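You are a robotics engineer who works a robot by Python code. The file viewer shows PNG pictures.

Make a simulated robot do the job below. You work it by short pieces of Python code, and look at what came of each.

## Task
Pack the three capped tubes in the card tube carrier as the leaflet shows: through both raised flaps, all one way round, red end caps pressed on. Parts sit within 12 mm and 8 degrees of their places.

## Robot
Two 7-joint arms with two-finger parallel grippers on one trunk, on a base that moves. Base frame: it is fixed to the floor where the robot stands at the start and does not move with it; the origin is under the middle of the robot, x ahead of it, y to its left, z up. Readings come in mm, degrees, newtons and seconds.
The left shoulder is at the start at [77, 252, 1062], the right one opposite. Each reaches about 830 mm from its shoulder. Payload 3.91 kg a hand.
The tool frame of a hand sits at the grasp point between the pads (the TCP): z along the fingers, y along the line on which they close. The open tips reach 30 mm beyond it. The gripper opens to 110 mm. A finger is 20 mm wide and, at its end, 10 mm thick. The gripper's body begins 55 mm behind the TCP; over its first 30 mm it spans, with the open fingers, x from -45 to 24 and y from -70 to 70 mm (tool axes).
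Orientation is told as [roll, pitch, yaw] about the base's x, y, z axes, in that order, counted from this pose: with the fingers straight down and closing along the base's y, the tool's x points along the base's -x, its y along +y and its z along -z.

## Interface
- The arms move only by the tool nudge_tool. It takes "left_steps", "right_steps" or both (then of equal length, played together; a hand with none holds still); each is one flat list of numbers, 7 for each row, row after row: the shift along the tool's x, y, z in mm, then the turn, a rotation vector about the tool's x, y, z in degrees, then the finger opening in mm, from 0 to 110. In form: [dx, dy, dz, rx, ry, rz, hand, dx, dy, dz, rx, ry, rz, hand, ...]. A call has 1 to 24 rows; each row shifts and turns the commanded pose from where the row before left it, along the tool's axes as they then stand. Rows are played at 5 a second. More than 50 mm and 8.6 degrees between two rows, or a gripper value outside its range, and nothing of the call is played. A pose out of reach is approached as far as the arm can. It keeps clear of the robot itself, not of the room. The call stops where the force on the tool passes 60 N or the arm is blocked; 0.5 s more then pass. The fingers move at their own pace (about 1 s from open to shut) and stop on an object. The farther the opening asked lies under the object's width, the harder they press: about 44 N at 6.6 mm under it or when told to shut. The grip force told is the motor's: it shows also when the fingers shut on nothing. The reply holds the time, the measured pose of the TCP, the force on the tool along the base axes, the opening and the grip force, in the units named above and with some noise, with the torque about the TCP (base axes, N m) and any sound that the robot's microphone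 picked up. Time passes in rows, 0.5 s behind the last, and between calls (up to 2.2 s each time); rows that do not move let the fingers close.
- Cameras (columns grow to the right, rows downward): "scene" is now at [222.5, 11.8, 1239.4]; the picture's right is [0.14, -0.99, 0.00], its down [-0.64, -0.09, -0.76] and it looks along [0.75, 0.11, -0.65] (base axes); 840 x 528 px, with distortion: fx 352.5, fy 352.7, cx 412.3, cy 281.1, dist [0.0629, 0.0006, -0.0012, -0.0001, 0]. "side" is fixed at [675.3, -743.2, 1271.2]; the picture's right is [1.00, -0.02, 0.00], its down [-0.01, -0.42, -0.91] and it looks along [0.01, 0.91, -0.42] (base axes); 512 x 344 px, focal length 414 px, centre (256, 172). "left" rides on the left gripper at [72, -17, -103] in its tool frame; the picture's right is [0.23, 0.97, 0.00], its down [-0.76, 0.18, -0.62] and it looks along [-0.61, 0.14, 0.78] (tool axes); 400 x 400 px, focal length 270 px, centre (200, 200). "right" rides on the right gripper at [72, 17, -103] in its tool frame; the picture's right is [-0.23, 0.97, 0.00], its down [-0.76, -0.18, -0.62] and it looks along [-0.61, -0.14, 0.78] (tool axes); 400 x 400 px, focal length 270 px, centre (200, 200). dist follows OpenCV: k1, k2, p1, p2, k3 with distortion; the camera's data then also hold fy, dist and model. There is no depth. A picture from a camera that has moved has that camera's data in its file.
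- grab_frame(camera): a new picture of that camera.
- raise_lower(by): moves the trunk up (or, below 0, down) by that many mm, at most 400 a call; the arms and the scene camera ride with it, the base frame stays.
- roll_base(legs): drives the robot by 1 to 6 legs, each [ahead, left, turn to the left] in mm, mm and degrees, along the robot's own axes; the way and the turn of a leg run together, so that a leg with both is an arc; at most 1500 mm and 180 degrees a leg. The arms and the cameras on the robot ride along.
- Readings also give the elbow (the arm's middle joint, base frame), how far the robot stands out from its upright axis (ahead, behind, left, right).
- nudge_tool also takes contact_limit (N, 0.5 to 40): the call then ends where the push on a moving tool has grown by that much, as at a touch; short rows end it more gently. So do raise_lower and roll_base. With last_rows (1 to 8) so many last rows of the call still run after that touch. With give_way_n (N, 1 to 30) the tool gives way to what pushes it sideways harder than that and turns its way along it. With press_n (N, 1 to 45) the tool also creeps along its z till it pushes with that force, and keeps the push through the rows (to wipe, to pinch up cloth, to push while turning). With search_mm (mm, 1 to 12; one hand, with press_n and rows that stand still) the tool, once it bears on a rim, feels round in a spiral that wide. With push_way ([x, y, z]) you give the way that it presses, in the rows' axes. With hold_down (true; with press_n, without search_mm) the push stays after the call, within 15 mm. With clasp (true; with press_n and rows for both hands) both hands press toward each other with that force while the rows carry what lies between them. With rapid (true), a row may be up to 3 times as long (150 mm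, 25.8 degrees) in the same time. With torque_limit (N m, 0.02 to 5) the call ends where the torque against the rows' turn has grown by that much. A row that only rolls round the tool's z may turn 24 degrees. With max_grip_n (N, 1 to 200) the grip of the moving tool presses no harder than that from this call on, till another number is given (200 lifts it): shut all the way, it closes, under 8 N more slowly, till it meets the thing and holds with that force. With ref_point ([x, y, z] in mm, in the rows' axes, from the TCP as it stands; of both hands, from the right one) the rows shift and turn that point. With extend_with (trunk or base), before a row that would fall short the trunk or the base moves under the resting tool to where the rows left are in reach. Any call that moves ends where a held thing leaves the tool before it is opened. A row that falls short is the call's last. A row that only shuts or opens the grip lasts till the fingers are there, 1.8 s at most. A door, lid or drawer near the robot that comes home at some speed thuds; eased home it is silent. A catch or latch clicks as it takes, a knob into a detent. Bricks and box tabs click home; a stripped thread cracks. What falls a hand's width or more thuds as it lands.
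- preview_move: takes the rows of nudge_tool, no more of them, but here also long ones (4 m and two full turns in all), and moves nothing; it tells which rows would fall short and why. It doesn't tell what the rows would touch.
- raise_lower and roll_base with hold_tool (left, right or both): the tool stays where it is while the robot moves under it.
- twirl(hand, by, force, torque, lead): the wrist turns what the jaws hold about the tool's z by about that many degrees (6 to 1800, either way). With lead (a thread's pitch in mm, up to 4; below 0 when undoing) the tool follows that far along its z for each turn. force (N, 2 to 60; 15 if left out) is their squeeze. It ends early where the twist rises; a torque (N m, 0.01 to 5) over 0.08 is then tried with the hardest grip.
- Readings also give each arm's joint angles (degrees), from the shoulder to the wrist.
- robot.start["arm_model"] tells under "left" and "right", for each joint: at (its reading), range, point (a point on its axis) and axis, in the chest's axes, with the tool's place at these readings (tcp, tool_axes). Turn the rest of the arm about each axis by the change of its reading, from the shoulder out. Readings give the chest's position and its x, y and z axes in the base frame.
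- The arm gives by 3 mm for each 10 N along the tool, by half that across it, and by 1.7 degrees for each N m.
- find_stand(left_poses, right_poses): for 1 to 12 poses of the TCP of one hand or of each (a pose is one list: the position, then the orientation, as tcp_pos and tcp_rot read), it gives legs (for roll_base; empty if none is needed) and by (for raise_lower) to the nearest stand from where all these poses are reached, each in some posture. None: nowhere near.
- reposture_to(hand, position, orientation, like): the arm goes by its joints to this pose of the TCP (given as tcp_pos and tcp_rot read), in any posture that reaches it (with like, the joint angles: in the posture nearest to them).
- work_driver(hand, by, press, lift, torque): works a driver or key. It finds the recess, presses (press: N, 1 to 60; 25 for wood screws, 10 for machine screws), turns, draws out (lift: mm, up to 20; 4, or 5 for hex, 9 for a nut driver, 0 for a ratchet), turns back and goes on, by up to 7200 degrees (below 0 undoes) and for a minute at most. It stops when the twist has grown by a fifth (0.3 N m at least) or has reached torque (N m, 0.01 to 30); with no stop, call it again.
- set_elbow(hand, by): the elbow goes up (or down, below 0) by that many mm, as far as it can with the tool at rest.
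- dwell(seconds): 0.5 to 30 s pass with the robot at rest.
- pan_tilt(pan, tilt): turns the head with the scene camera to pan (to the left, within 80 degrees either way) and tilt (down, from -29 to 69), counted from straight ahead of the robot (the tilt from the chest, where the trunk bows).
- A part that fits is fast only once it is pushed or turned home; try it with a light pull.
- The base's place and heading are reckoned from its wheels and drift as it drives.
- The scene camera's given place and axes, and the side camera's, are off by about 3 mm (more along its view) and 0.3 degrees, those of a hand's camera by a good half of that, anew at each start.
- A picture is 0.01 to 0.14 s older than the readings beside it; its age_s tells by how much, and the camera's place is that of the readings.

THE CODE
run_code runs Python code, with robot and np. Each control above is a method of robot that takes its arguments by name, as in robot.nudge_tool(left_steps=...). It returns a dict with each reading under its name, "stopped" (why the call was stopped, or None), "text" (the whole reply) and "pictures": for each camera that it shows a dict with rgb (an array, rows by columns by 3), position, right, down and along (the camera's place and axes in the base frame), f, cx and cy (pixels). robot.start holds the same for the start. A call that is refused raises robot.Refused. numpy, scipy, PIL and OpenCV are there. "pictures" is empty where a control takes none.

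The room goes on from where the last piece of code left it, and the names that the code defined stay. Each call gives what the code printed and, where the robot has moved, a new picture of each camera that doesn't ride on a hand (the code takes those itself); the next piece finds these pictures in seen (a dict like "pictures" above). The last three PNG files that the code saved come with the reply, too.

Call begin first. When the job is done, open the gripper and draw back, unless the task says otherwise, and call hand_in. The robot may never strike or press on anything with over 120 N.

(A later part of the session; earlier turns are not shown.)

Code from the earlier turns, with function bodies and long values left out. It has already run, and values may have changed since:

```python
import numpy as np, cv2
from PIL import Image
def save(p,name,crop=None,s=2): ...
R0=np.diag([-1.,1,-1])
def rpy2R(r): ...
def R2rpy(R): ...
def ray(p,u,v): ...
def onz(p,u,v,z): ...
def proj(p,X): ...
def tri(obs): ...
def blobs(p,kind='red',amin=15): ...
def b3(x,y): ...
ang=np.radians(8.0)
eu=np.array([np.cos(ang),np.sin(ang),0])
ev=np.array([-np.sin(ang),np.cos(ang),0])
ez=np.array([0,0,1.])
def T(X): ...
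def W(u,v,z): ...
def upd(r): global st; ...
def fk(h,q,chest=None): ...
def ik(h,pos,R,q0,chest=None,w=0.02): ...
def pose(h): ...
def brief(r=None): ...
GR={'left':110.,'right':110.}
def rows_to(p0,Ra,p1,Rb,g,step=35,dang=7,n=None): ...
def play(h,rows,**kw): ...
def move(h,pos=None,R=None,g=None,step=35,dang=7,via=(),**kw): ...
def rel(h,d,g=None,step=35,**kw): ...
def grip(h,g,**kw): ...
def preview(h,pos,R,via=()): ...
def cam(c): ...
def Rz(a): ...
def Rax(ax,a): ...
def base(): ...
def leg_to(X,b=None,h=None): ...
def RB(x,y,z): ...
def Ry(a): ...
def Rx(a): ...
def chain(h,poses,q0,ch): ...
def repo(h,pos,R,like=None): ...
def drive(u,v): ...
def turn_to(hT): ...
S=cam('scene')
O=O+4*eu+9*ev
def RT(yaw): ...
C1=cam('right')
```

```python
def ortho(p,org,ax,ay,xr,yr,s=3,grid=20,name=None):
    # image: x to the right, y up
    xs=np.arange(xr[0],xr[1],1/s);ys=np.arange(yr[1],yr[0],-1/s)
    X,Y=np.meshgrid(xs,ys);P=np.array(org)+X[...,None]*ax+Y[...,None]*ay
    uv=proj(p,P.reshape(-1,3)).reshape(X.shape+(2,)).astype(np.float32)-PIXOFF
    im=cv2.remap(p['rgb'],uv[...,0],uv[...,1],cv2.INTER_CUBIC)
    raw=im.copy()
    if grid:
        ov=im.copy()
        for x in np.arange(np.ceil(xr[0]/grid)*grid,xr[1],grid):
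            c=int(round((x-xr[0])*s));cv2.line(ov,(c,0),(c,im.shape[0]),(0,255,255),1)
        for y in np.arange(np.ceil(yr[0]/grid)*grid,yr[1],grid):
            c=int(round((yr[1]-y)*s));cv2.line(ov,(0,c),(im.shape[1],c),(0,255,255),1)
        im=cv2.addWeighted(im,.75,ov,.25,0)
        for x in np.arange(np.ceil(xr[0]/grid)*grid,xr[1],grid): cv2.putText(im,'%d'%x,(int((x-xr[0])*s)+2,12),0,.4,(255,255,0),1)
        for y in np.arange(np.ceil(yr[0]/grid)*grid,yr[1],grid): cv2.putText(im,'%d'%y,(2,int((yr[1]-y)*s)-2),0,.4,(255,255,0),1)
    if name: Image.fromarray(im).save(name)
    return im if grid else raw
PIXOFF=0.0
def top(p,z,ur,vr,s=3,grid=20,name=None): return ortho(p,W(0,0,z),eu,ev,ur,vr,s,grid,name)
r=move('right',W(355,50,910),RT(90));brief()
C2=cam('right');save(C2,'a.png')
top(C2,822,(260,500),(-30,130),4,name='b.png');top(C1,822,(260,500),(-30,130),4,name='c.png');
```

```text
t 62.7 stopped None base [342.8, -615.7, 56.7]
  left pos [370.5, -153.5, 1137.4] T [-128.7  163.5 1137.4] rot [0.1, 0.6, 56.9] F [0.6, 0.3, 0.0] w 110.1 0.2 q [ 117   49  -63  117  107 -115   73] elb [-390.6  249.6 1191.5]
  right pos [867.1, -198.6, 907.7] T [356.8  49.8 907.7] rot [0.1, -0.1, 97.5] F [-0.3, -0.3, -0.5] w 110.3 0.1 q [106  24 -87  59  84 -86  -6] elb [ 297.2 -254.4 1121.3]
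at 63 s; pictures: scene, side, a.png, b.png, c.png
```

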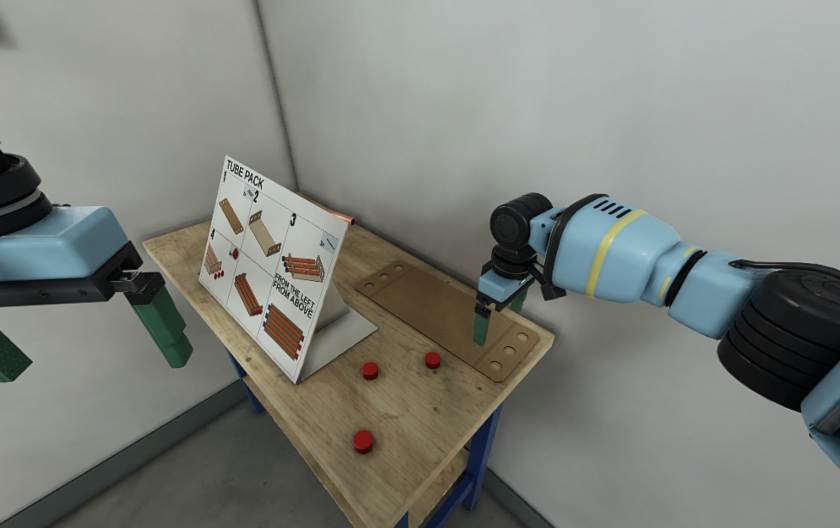

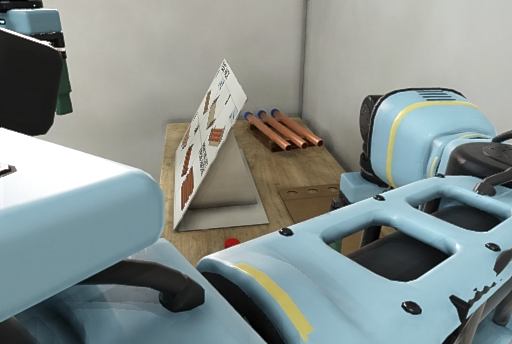

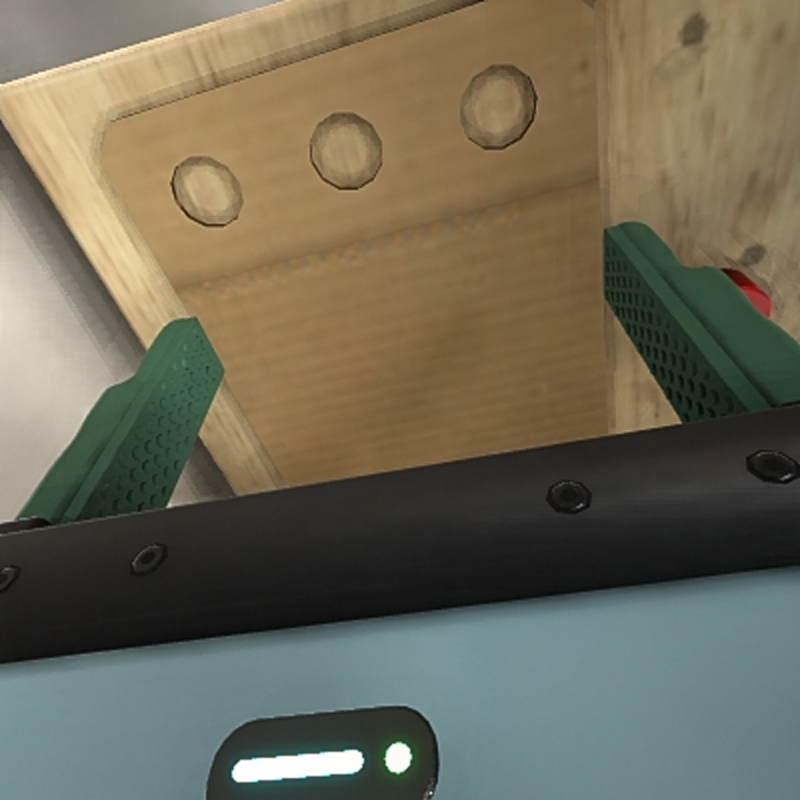

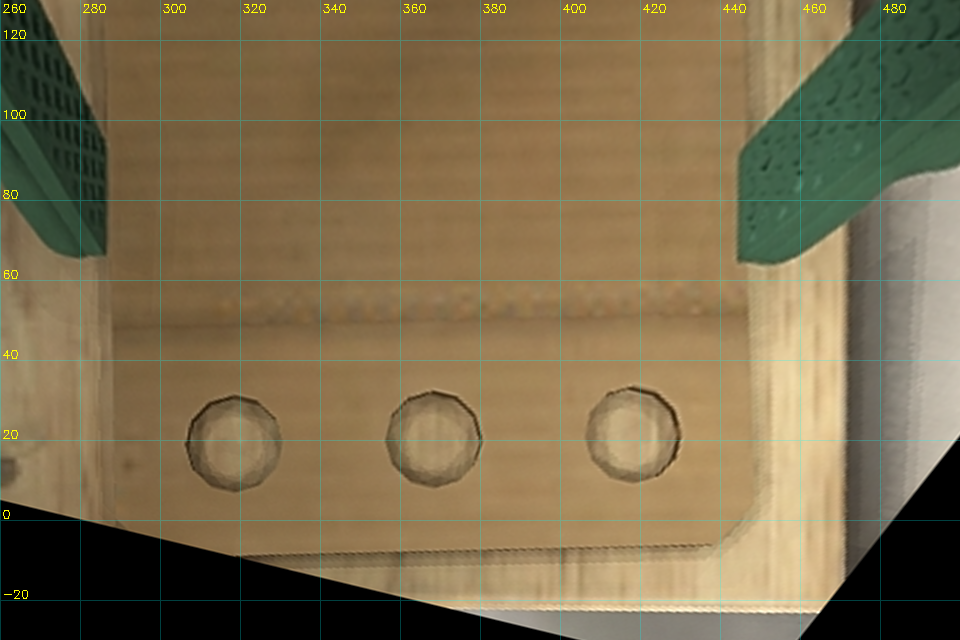

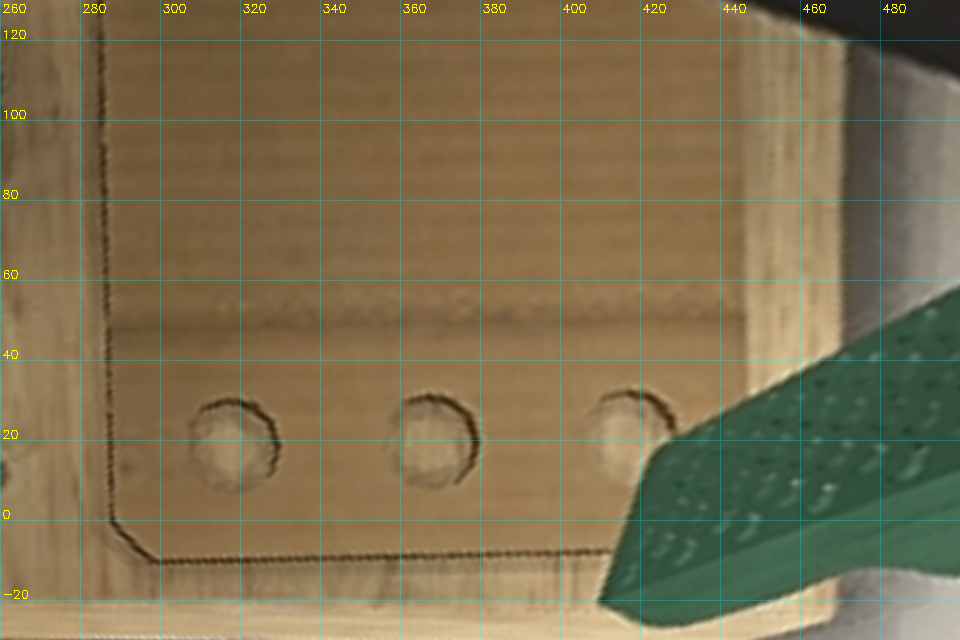

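```python
r=move('right',W(367,80,865),RT(91),g=80);brief()
r=rel('right',[0,0,-25],step=2,contact_limit=3);brief()
r=upd(robot.dwell(seconds=0.5));brief()
```

```text
t 63.6 stopped None base [342.7, -615.6, 56.7]
  left pos [370.3, -153.5, 1137.5] T [-128.9  163.6 1137.5] rot [0.1, 0.6, 56.9] F [0.0, -0.4, -0.1] w 110.1 0.0 q [ 117   49  -63  117  107 -115   73] elb [-390.6  249.6 1191.5]
  right pos [871.1, -167.9, 864.2] T [365.   79.6 864.2] rot [0.4, -0.1, 99.3] F [-0.5, 0.2, -0.8] w 79.8 0.1 q [103  14 -86  40  83 -82 -16] elb [ 258.3 -205.  1102.4]
STOP stopped in row 9 (right hand): the force on the tool changed by as much as was asked; the commanded pose now lies on the row's line, as far along as the tool got
t 65.8 stopped stopped in row 9 (right hand): the force on the tool changed by as much as was asked; the commanded pose now lies on the row's line, as far along as the tool got base [342.8, -615.6, 56.7]
  left pos [370.3, -153.4, 1137.2] T [-128.9  163.7 1137.2] rot [0.1, 0.6, 56.9] F [-0.1, 0.2, 0.3] w 110.1 0.1 q [ 117   49  -63  117  107 -115   73] elb [-390.6  249.6 1191.5]
  right pos [871.2, -167.0, 853.8] T [365.2  80.5 853.8] rot [0.3, -0.1, 99.2] F [-0.5, -0.3, 0.9] w 79.8 0.2 q [102  14 -86  39  82 -81 -17] elb [ 256.  -205.2 1097.1]
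t 66.3 stopped None base [342.8, -615.7, 56.7]
  left pos [370.4, -153.4, 1137.3] T [-128.8  163.6 1137.3] rot [0.1, 0.6, 56.9] F [-0.4, -0.4, -1.2] w 110.1 0.1 q [ 117   49  -63  117  107 -115   73] elb [-390.6  249.6 1191.5]
  right pos [871.2, -167.0, 853.8] T [365.2  80.5 853.8] rot [0.3, -0.1, 99.2] F [-0.2, -0.3, 0.2] w 79.8 0.1 q [102  14 -86  39  82 -81 -17] elb [ 256.  -205.2 1097.1]
at 66 s; pictures: scene, side
```

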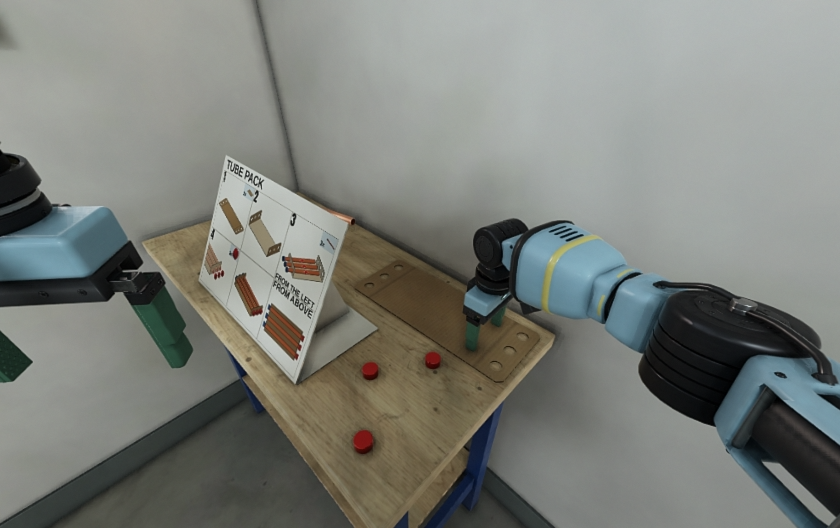

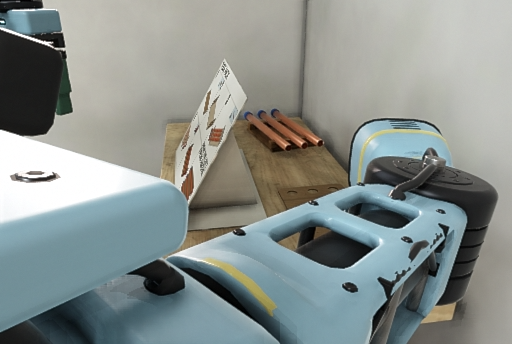

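```python
def rowsd(h,d,n,g=None):
    p,R=pose(h);v=R.T@np.array(d,float)/n
    return [list(v)+[0,0,0,GR[h] if g is None else g] for i in range(n)]
r=play('right',[[0,0,0,0,0,0,80]]*3,press_n=6);brief()
r=play('right',rowsd('right',-55*ev,11),press_n=6);brief()
r=rel('right',[0,0,45]);
C3=cam('right');save(C3,'a.png');top(C3,824,(260,500),(-90,90),4,name='b.png');
```

```text
t 67.2 stopped None base [342.8, -615.7, 56.7]
  left pos [370.0, -153.9, 1137.2] T [-129.3  163.2 1137.2] rot [0.1, 0.6, 56.9] F [-0.1, 0.3, 0.4] w 110.1 0.0 q [ 117   49  -63  117  107 -115   73] elb [-390.6  249.6 1191.5]
  right pos [871.0, -166.9, 853.4] T [365.1  80.6 853.4] rot [0.1, -0.1, 99.3] F [-0.5, -2.1, 7.8] w 79.7 0.1 q [102  13 -86  39  82 -81 -17] elb [ 254.5 -204.3 1094.4]
t 69.8 stopped None base [342.8, -615.6, 56.7]
  left pos [369.9, -153.6, 1137.4] T [-129.3  163.5 1137.4] rot [0.1, 0.6, 56.9] F [-0.5, 0.5, -0.1] w 110.1 0.1 q [ 117   49  -63  117  107 -115   73] elb [-390.6  249.6 1191.5]
  right pos [878.4, -221.8, 853.1] T [364.8  25.2 853.1] rot [0.0, -0.5, 99.4] F [-0.8, 2.3, 4.7] w 79.7 0.0 q [100  27 -86  62  80 -82  -8] elb [ 301.3 -275.5 1090.9]
at 71 s; pictures: scene, side, a.png, b.png
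```

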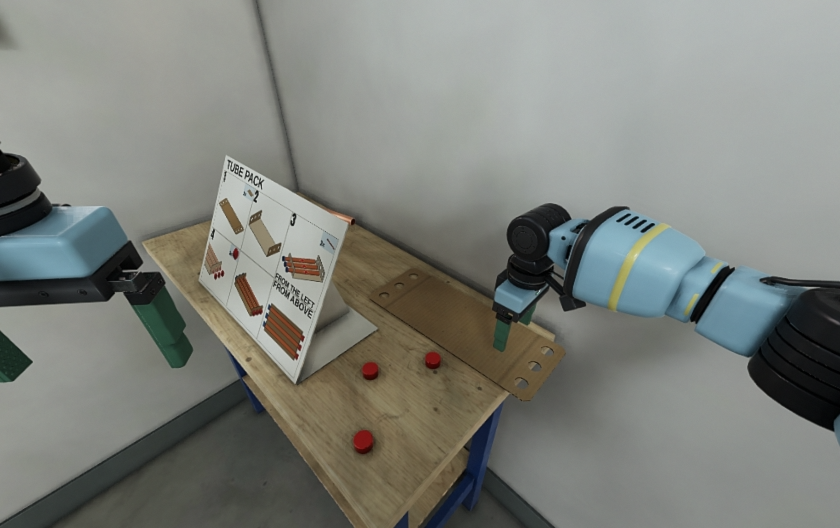

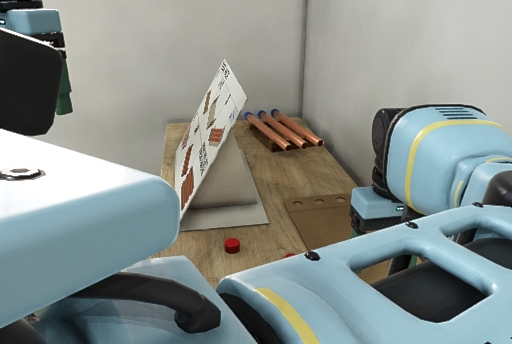

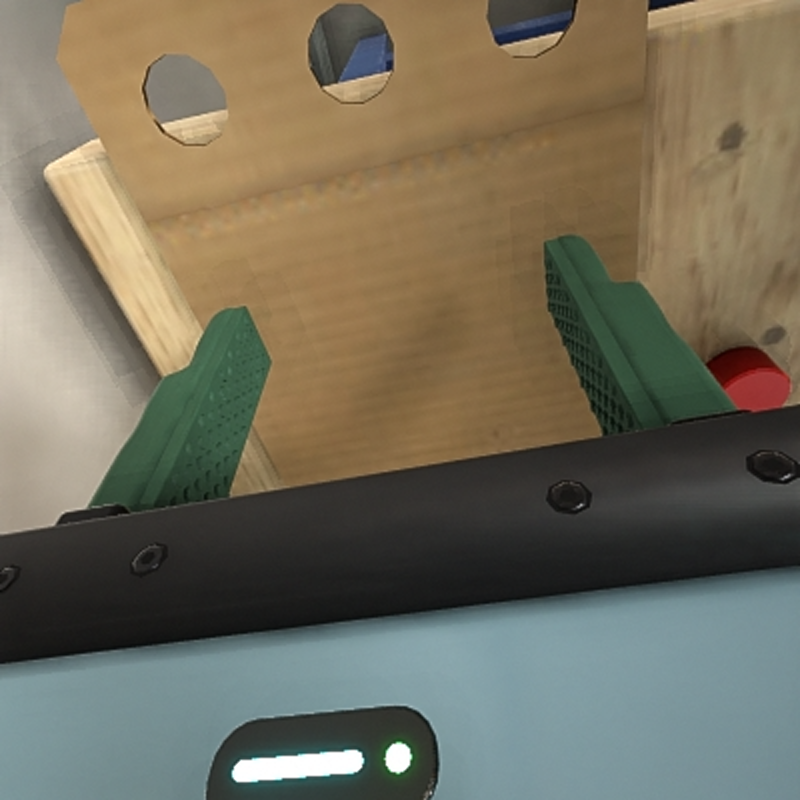

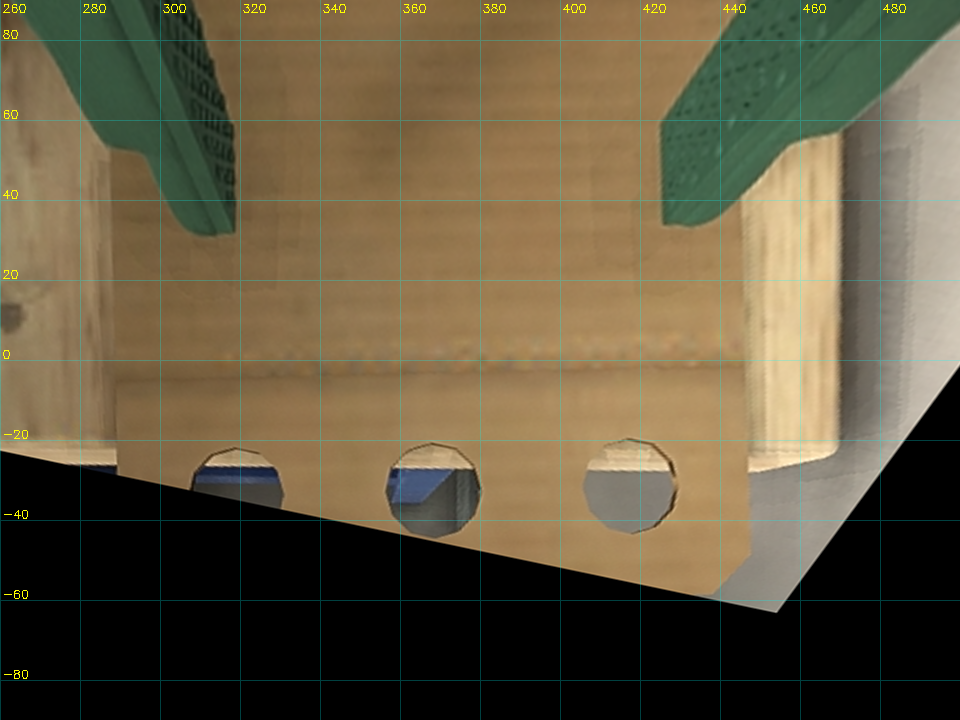

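```python
Rflap=Rax(Rz(1.1)@eu,90)@RT(1.1)
print(preview('right',W(343.5,-110,823.5),Rflap,via=[(W(330,-110,920),RT(10)),(W(343.5,-120,880),Rflap)]))
r=move('right',W(330,-110,920),RT(10),g=40);brief()
r=move('right',W(343.5,-120,880),Rax(eu,50)@RT(1.1));brief()
```

```text
every row is in reach
t 73.3 stopped None base [342.8, -615.7, 56.7]
  left pos [370.3, -153.6, 1137.4] T [-128.9  163.5 1137.4] rot [0.1, 0.6, 56.9] F [0.1, -0.7, 0.4] w 110.1 0.0 q [ 116   49  -63  117  107 -115   73] elb [-391.4  248.9 1194.3]
  right pos [861.9, -360.2, 917.9] T [ 329.1 -109.5  917.9] rot [0.2, -0.4, 17.8] F [0.4, 0.0, 0.3] w 40.0 0.0 q [ 98  54 -80 103  80 -90  87] elb [ 331.7 -421.  1110.6]
t 75.3 stopped None base [342.8, -615.7, 56.7]
  left pos [370.3, -153.4, 1137.3] T [-128.9  163.7 1137.3] rot [0.1, 0.6, 56.9] F [-0.5, 0.2, 0.6] w 110.1 0.1 q [ 116   49  -63  117  107 -115   73] elb [-391.4  248.9 1194.3]
  right pos [878.5, -368.7, 879.3] T [ 344.4 -120.3  879.3] rot [49.7, -0.7, 8.9] F [0.5, -0.2, 0.1] w 40.0 0.0 q [ 73  75 -73 113  78 -24  82] elb [ 302.6 -556.1 1100.5]
at 75 s; pictures: scene, side
```

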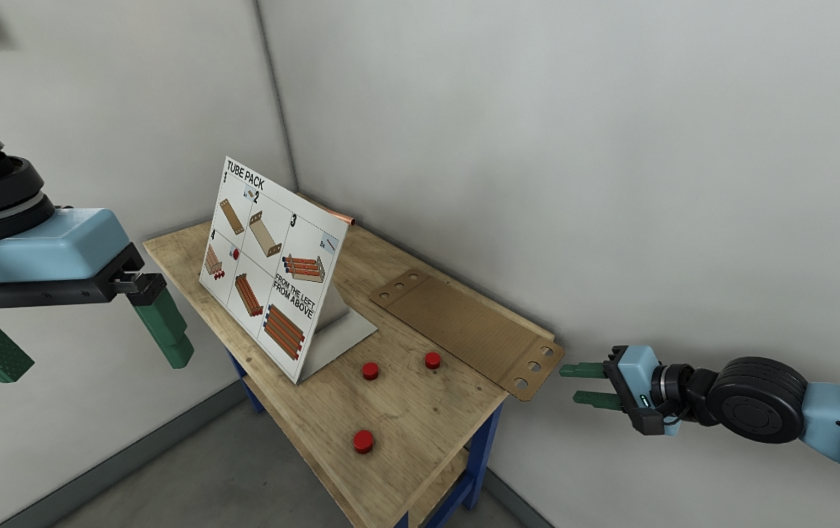

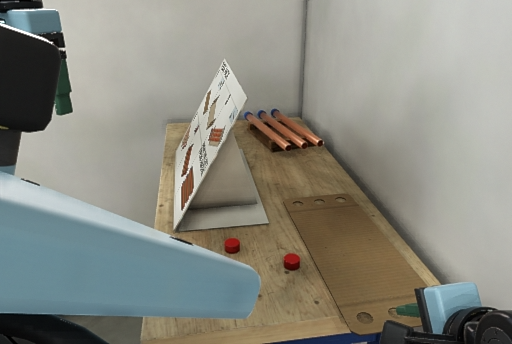

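```python
r=move('right',W(344.5,-110,823.5),Rflap);brief()
r=move('right',W(344,-80,823.5),Rflap,step=10,contact_limit=4);brief()
C4=cam('right');save(C4,'a.png');save(cam('scene'),'b.png',(440,280,700,480),4)
```

```text
t 77.3 stopped None base [342.8, -615.7, 56.7]
  left pos [370.5, -153.5, 1137.4] T [-128.7  163.5 1137.4] rot [0.1, 0.6, 56.9] F [-0.3, 0.1, 0.3] w 110.1 0.1 q [ 117   49  -63  117  107 -115   73] elb [-389.6  249.4 1191.5]
  right pos [875.9, -358.6, 823.3] T [ 343.2 -109.9  823.3] rot [90.0, -0.1, 8.9] F [1.0, -0.2, 1.0] w 40.0 0.0 q [ 20  38  -9  90 140 -36 -16] elb [ 168.6 -539.5  897.8]
t 79.0 stopped None base [342.8, -615.6, 56.7]
  left pos [370.4, -153.4, 1137.4] T [-128.8  163.6 1137.4] rot [0.1, 0.6, 56.9] F [-0.5, 0.4, -0.9] w 110.1 0.0 q [ 117   49  -63  117  107 -115   73] elb [-389.6  249.4 1191.5]
  right pos [872.6, -328.8, 824.7] T [344.1 -79.9 824.7] rot [90.1, 0.1, 9.2] F [0.2, 0.2, -1.1] w 40.0 0.2 q [ 26  37 -14  88 140 -34 -16] elb [ 178.4 -517.   892.2]
at 79 s; pictures: scene, side, a.png, b.png
```

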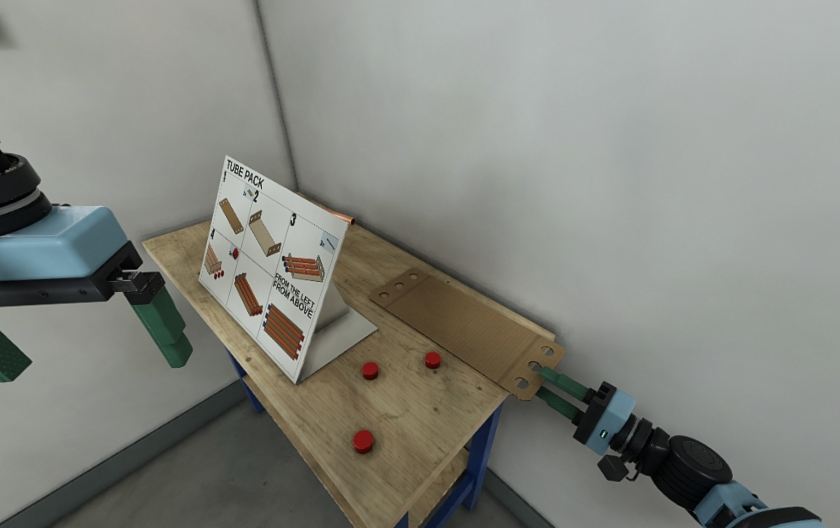

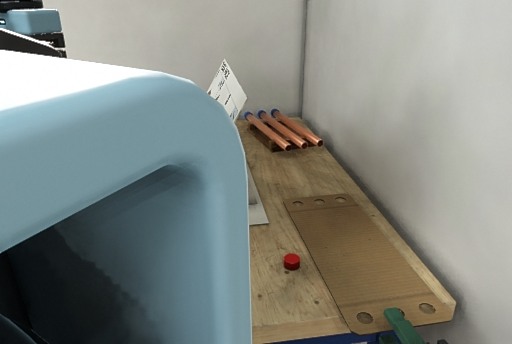

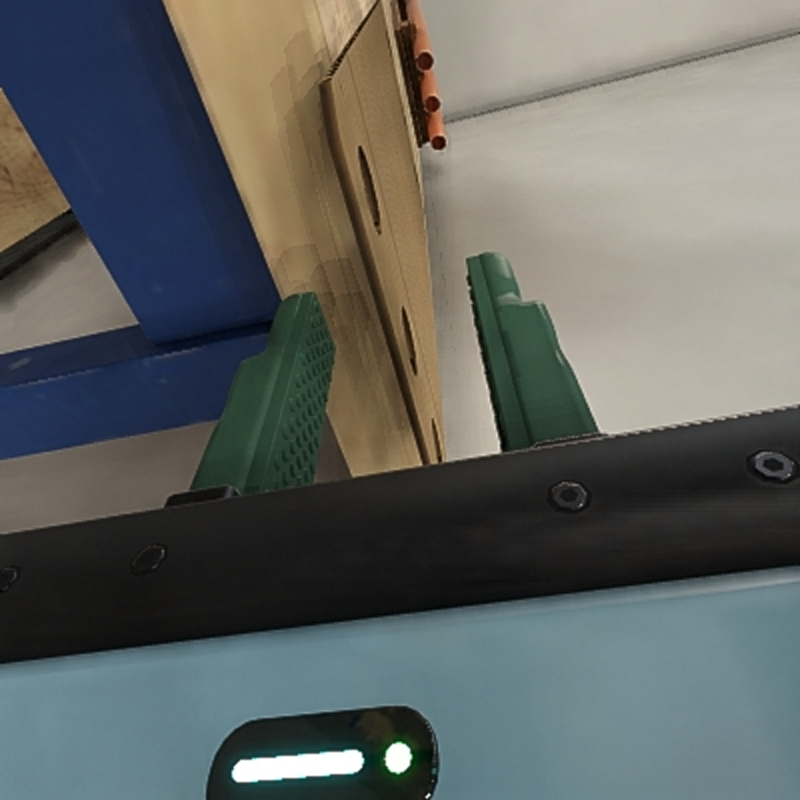

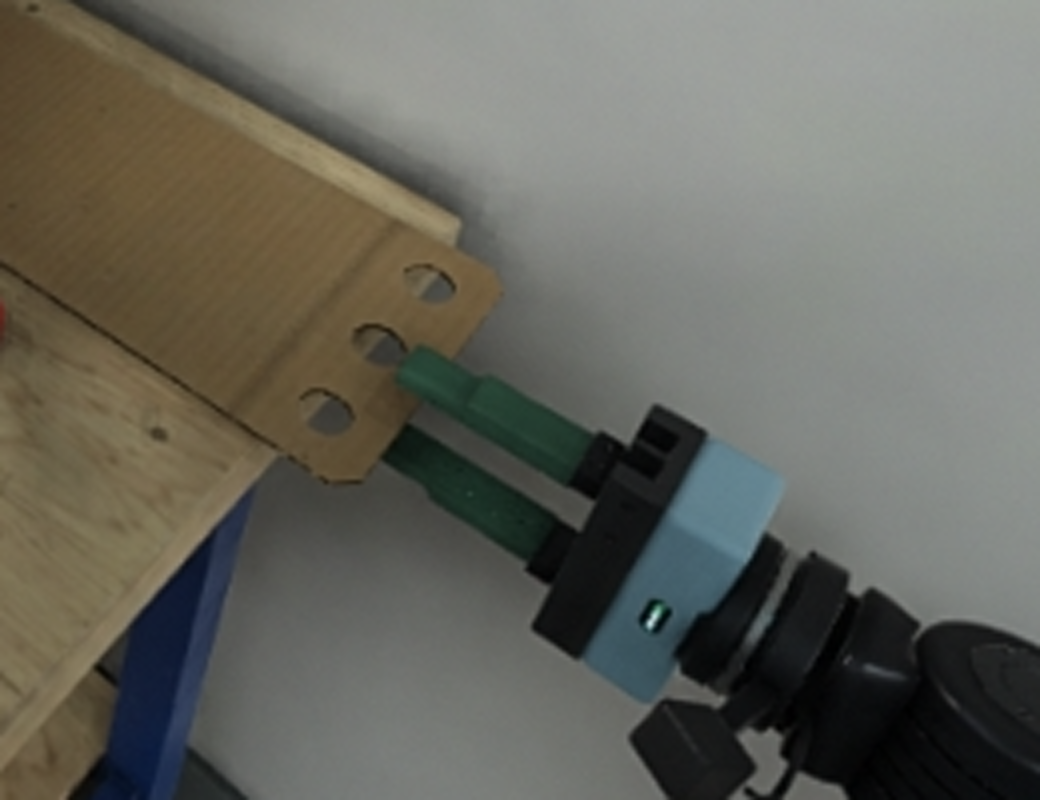

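```python
r=move('right',W(343.7,-57,822.5),Rflap,step=6,g=20,contact_limit=4);brief()
r=grip('right',0,max_grip_n=25);r=upd(robot.dwell(seconds=1));brief();print(r['right_ft_torque'])
r=rel('right',[0,0,15],step=5);r=upd(robot.dwell(seconds=1));brief();print(r['right_ft_torque'])
C5=cam('right');save(C5,'a.png');save(cam('scene'),'b.png',(340,230,640,460),4)
```

```text
t 80.3 stopped None base [342.8, -615.7, 56.7]
  left pos [370.4, -153.3, 1137.2] T [-128.8  163.7 1137.2] rot [0.1, 0.6, 56.9] F [0.1, 0.6, 0.2] w 110.1 0.1 q [ 117   49  -63  117  107 -115   73] elb [-389.6  249.4 1191.5]
  right pos [869.3, -306.5, 821.5] T [344.  -57.4 821.5] rot [90.1, 0.1, 9.2] F [-0.4, -0.3, 0.0] w 20.0 0.1 q [ 29  35 -16  85 138 -33 -15] elb [ 181.7 -494.3  888.1]
t 82.2 stopped None base [342.8, -615.7, 56.7]
  left pos [370.4, -153.4, 1137.3] T [-128.8  163.6 1137.3] rot [0.1, 0.6, 56.9] F [-0.3, -0.9, -1.1] w 110.1 0.0 q [ 117   49  -63  117  107 -115   73] elb [-389.6  249.4 1191.5]
  right pos [869.9, -307.3, 821.1] T [344.4 -58.3 821.1] rot [90.1, 0.1, 9.2] F [-0.4, -0.2, -0.8] w 2.8 27.1 q [ 29  35 -16  85 138 -33 -15] elb [ 181.7 -494.3  888.1]
[-0.01, -0.03, 0.04]
t 84.2 stopped None base [342.8, -615.7, 56.7]
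  left pos [370.4, -153.4, 1137.3] T [-128.8  163.6 1137.3] rot [0.1, 0.6, 56.9] F [-1.2, -0.5, -0.2] w 110.1 0.0 q [ 117   49  -63  117  107 -115   73] elb [-389.6  249.4 1191.5]
  right pos [870.0, -306.6, 836.4] T [344.6 -57.6 836.4] rot [90.0, 0.1, 9.2] F [0.5, 0.1, 0.7] w 2.8 26.4 q [ 29  37 -16  88 138 -31 -12] elb [ 183.6 -504.   895.5]
[-0.03, 0.02, -0.02]
at 84 s; pictures: scene, side, a.png, b.png
```

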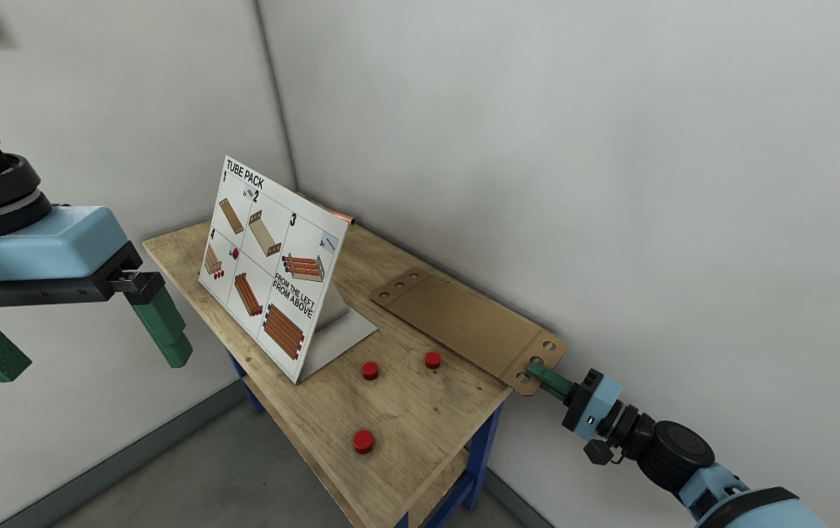

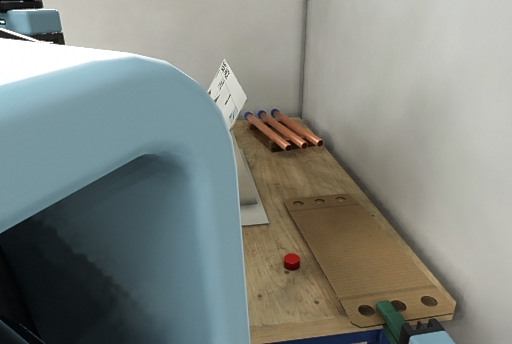

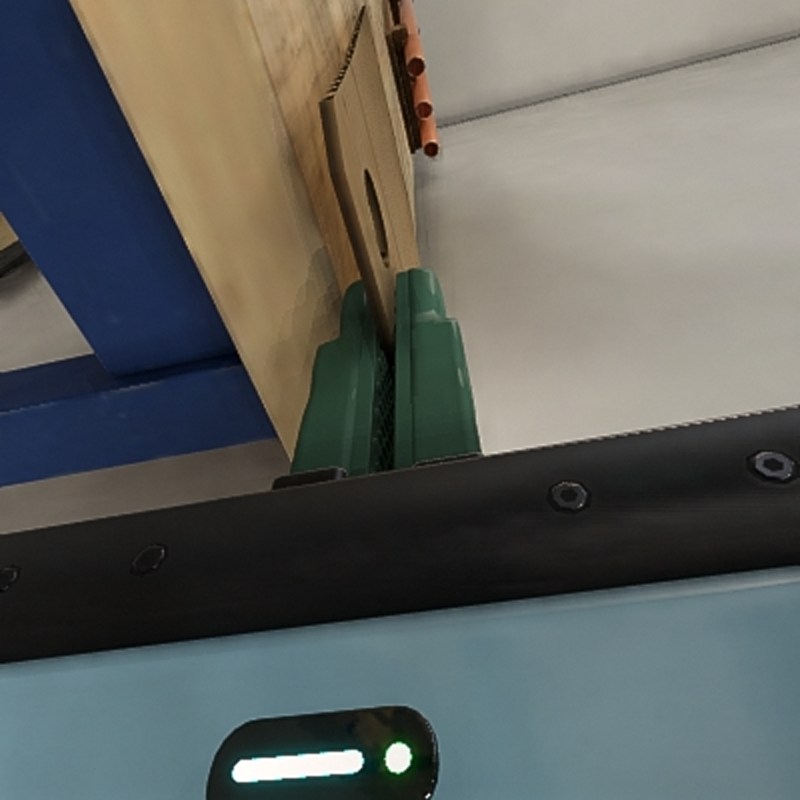

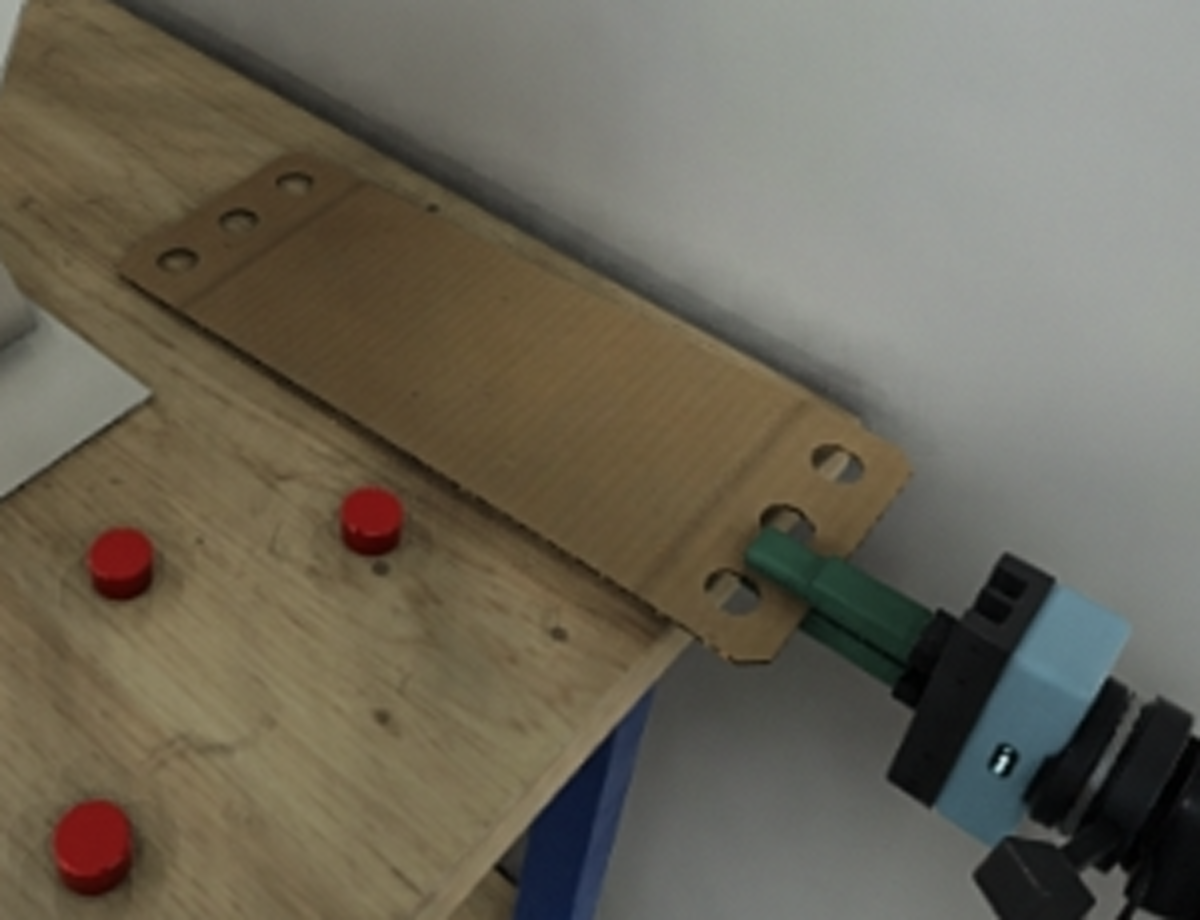

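```python
r=rel('right',[0,0,40],step=8);r=upd(robot.dwell(seconds=1));brief();print(r['right_ft_torque'])
C5=cam('right');save(C5,'a.png');save(cam('scene'),'b.png',(340,230,640,460),4)
```

```text
t 86.7 stopped None base [342.8, -615.7, 56.7]
  left pos [370.4, -153.4, 1137.3] T [-128.8  163.6 1137.3] rot [0.1, 0.6, 56.9] F [-0.8, 1.3, -0.4] w 110.1 0.2 q [ 117   49  -63  117  107 -115   73] elb [-389.6  249.4 1191.5]
  right pos [867.6, -307.2, 876.2] T [342.2 -57.9 876.2] rot [90.0, 0.2, 9.2] F [0.1, 0.4, -1.2] w 2.8 26.6 q [ 29  42 -18  95 138 -26  -7] elb [ 205.5 -520.   916.3]
[-0.07, 0.01, 0.03]
at 87 s; pictures: scene, side, a.png, b.png
```

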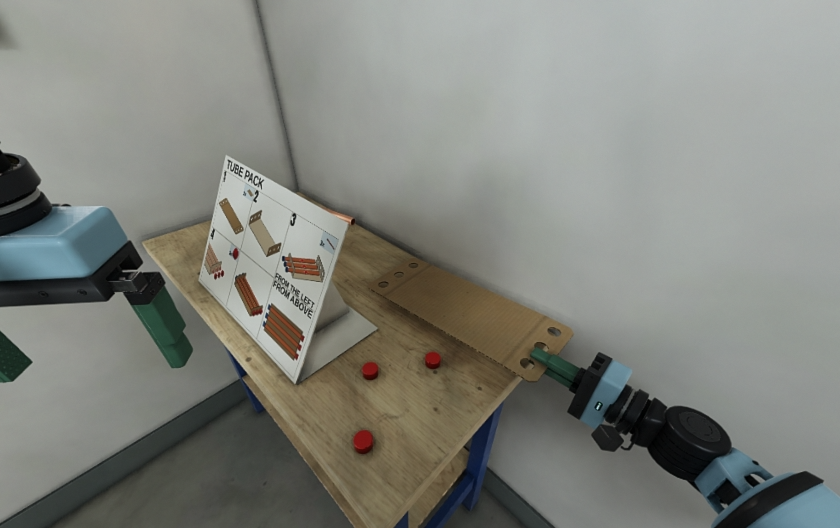

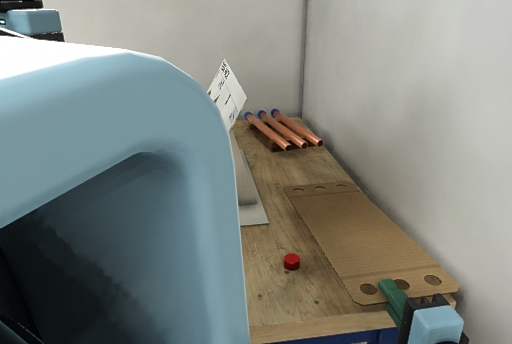

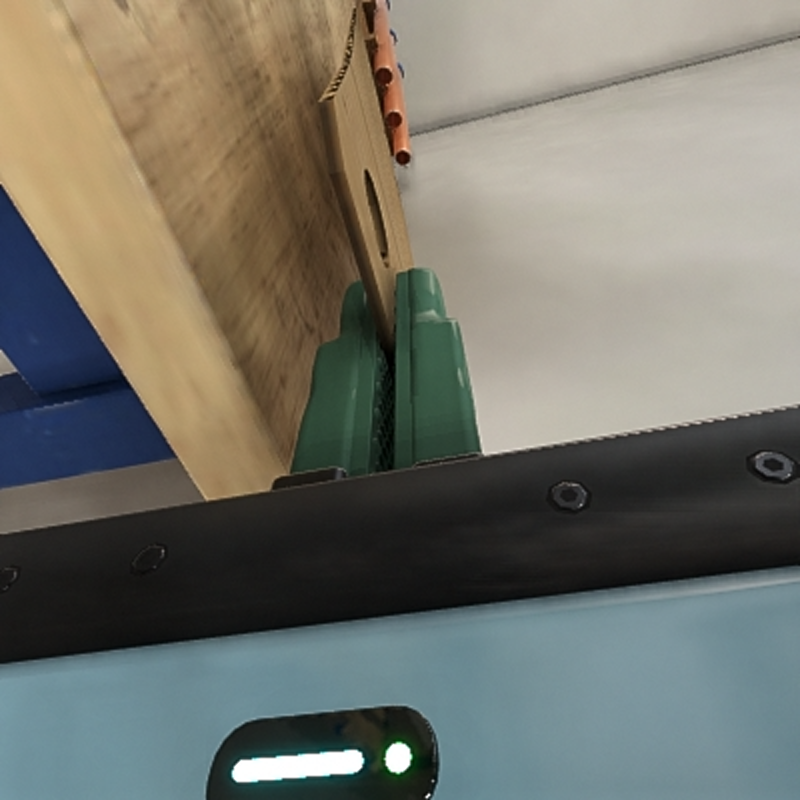

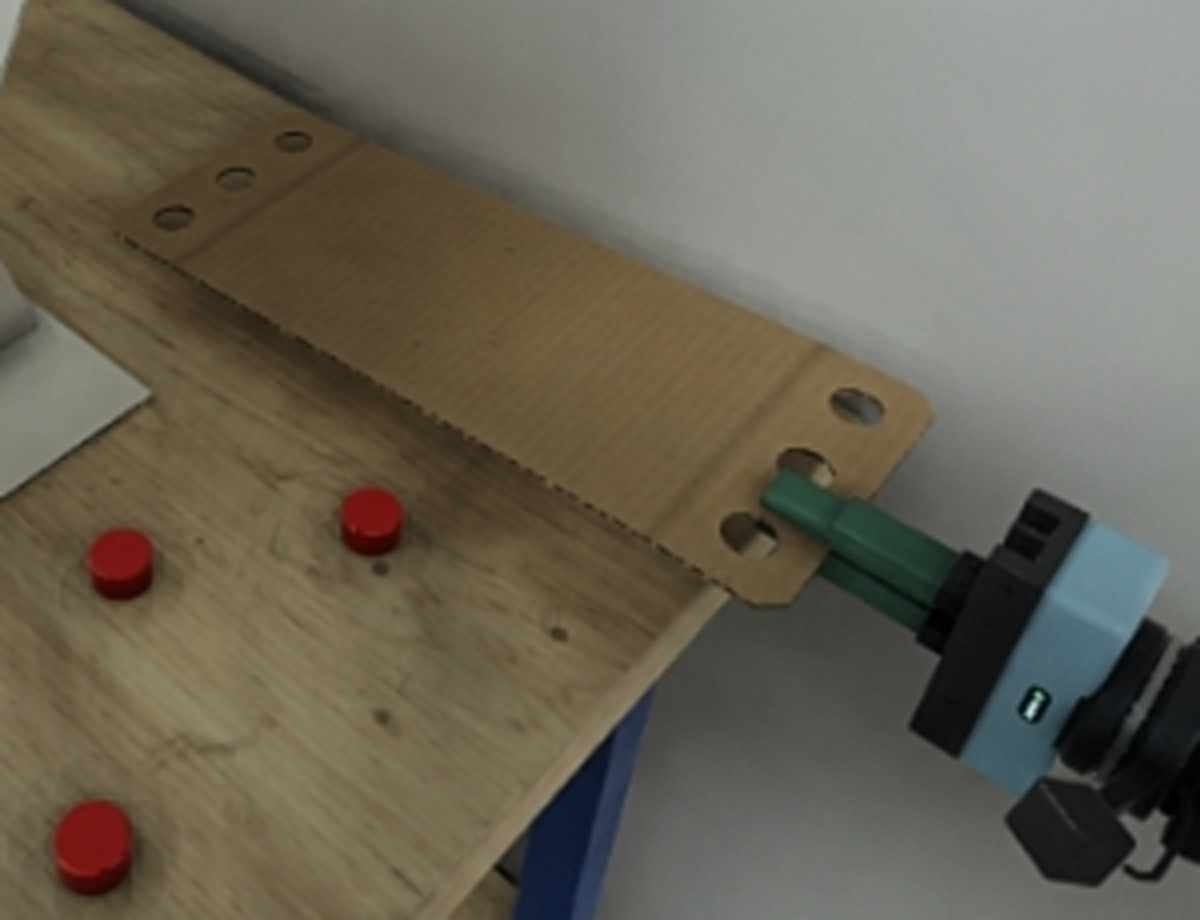

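```python
r=upd(robot.pan_tilt(pan=0,tilt=50));S=cam('scene')
top(S,820.5,(-60,500),(-100,320),2,grid=20,name='b.png')
for c,s in blobs(S,amin=60): print(c,T(onz(S,*c,829)))
phi=40
A=np.cos(np.radians(phi))*eu-np.sin(np.radians(phi))*ev; Lt=np.cross(ez,A)
RL=lambda yaw: RT(90-phi+yaw)
Rp=Rax(A,35)@RL(0);print(Rp[:,2]@Lt)
```

```text
[455.  276.1] [245.9 116.9 829. ]
[393.4 281.9] [149.1 182.9 829. ]
[385.1 343.5] [ 56.2  90.7 829. ]
0.573576436351046
at 88 s; pictures: scene, side, b.png
```

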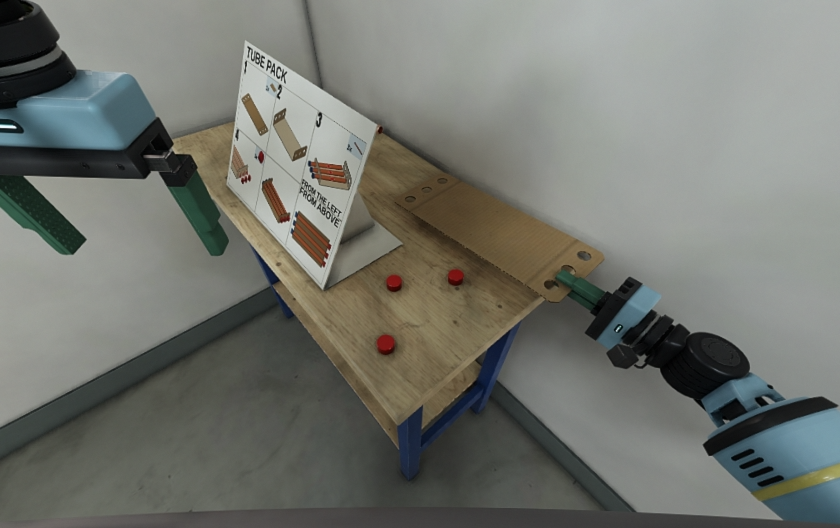

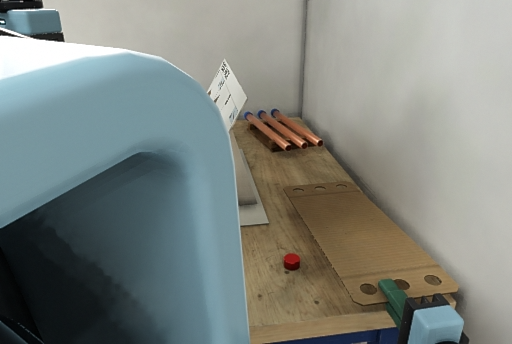

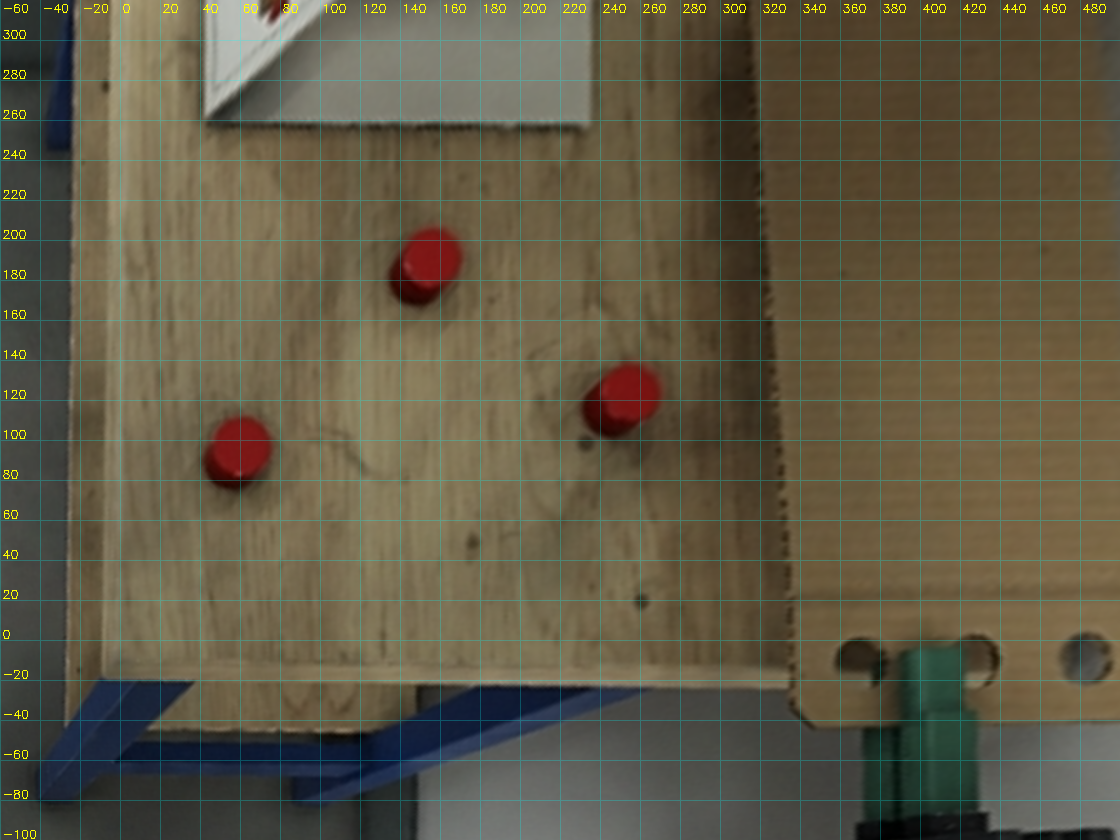

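```python
Rp=Rax(A,30)@RL(0)
c1=W(56,90,829)
r=move('left',c1-Rp[:,2]*100,Rp,g=60,via=[(W(-70,60,1020),RL(0))]);brief()
L1=cam('left');save(L1,'a.png')
top(L1,838,(0,120),(30,150),5,name='b.png')
for c,s in blobs(L1,amin=60): print(c,s,T(onz(L1,*c,829)))
for c,s in blobs(C1,amin=60): print(c,s,T(onz(C1,*c,829)))
```

```text
t 90.3 stopped None base [342.8, -615.7, 56.7]
  left pos [538.3, -241.7, 914.9] T [ 25.2  52.8 914.9] rot [-0.1, -30.1, 58.3] F [0.3, 0.1, 0.4] w 60.0 0.0 q [ 109   20 -101  124   50  -91  108] elb [-228.4  216.9 1126.5]
  right pos [867.7, -307.2, 876.4] T [342.3 -57.9 876.4] rot [90.0, 0.1, 9.2] F [-0.6, 0.6, -0.2] w 2.8 26.9 q [ 30  42 -19  96 138 -25  -7] elb [ 207.7 -519.   918.5]
[198.4 100.5] [ 178   79   41   44 1422] [ 54.1  80.4 829. ]
[ 64.8 158.6] [ 50 147  30  24 540] [241.2 105.8 829. ]
[166.7 173.7] [154 163  26  22 465] [145.1 170.  829. ]
[271.8 174.3] [259 161  26  26 494] [242.9 107.  829. ]
at 90 s; pictures: scene, side, a.png, b.png
```

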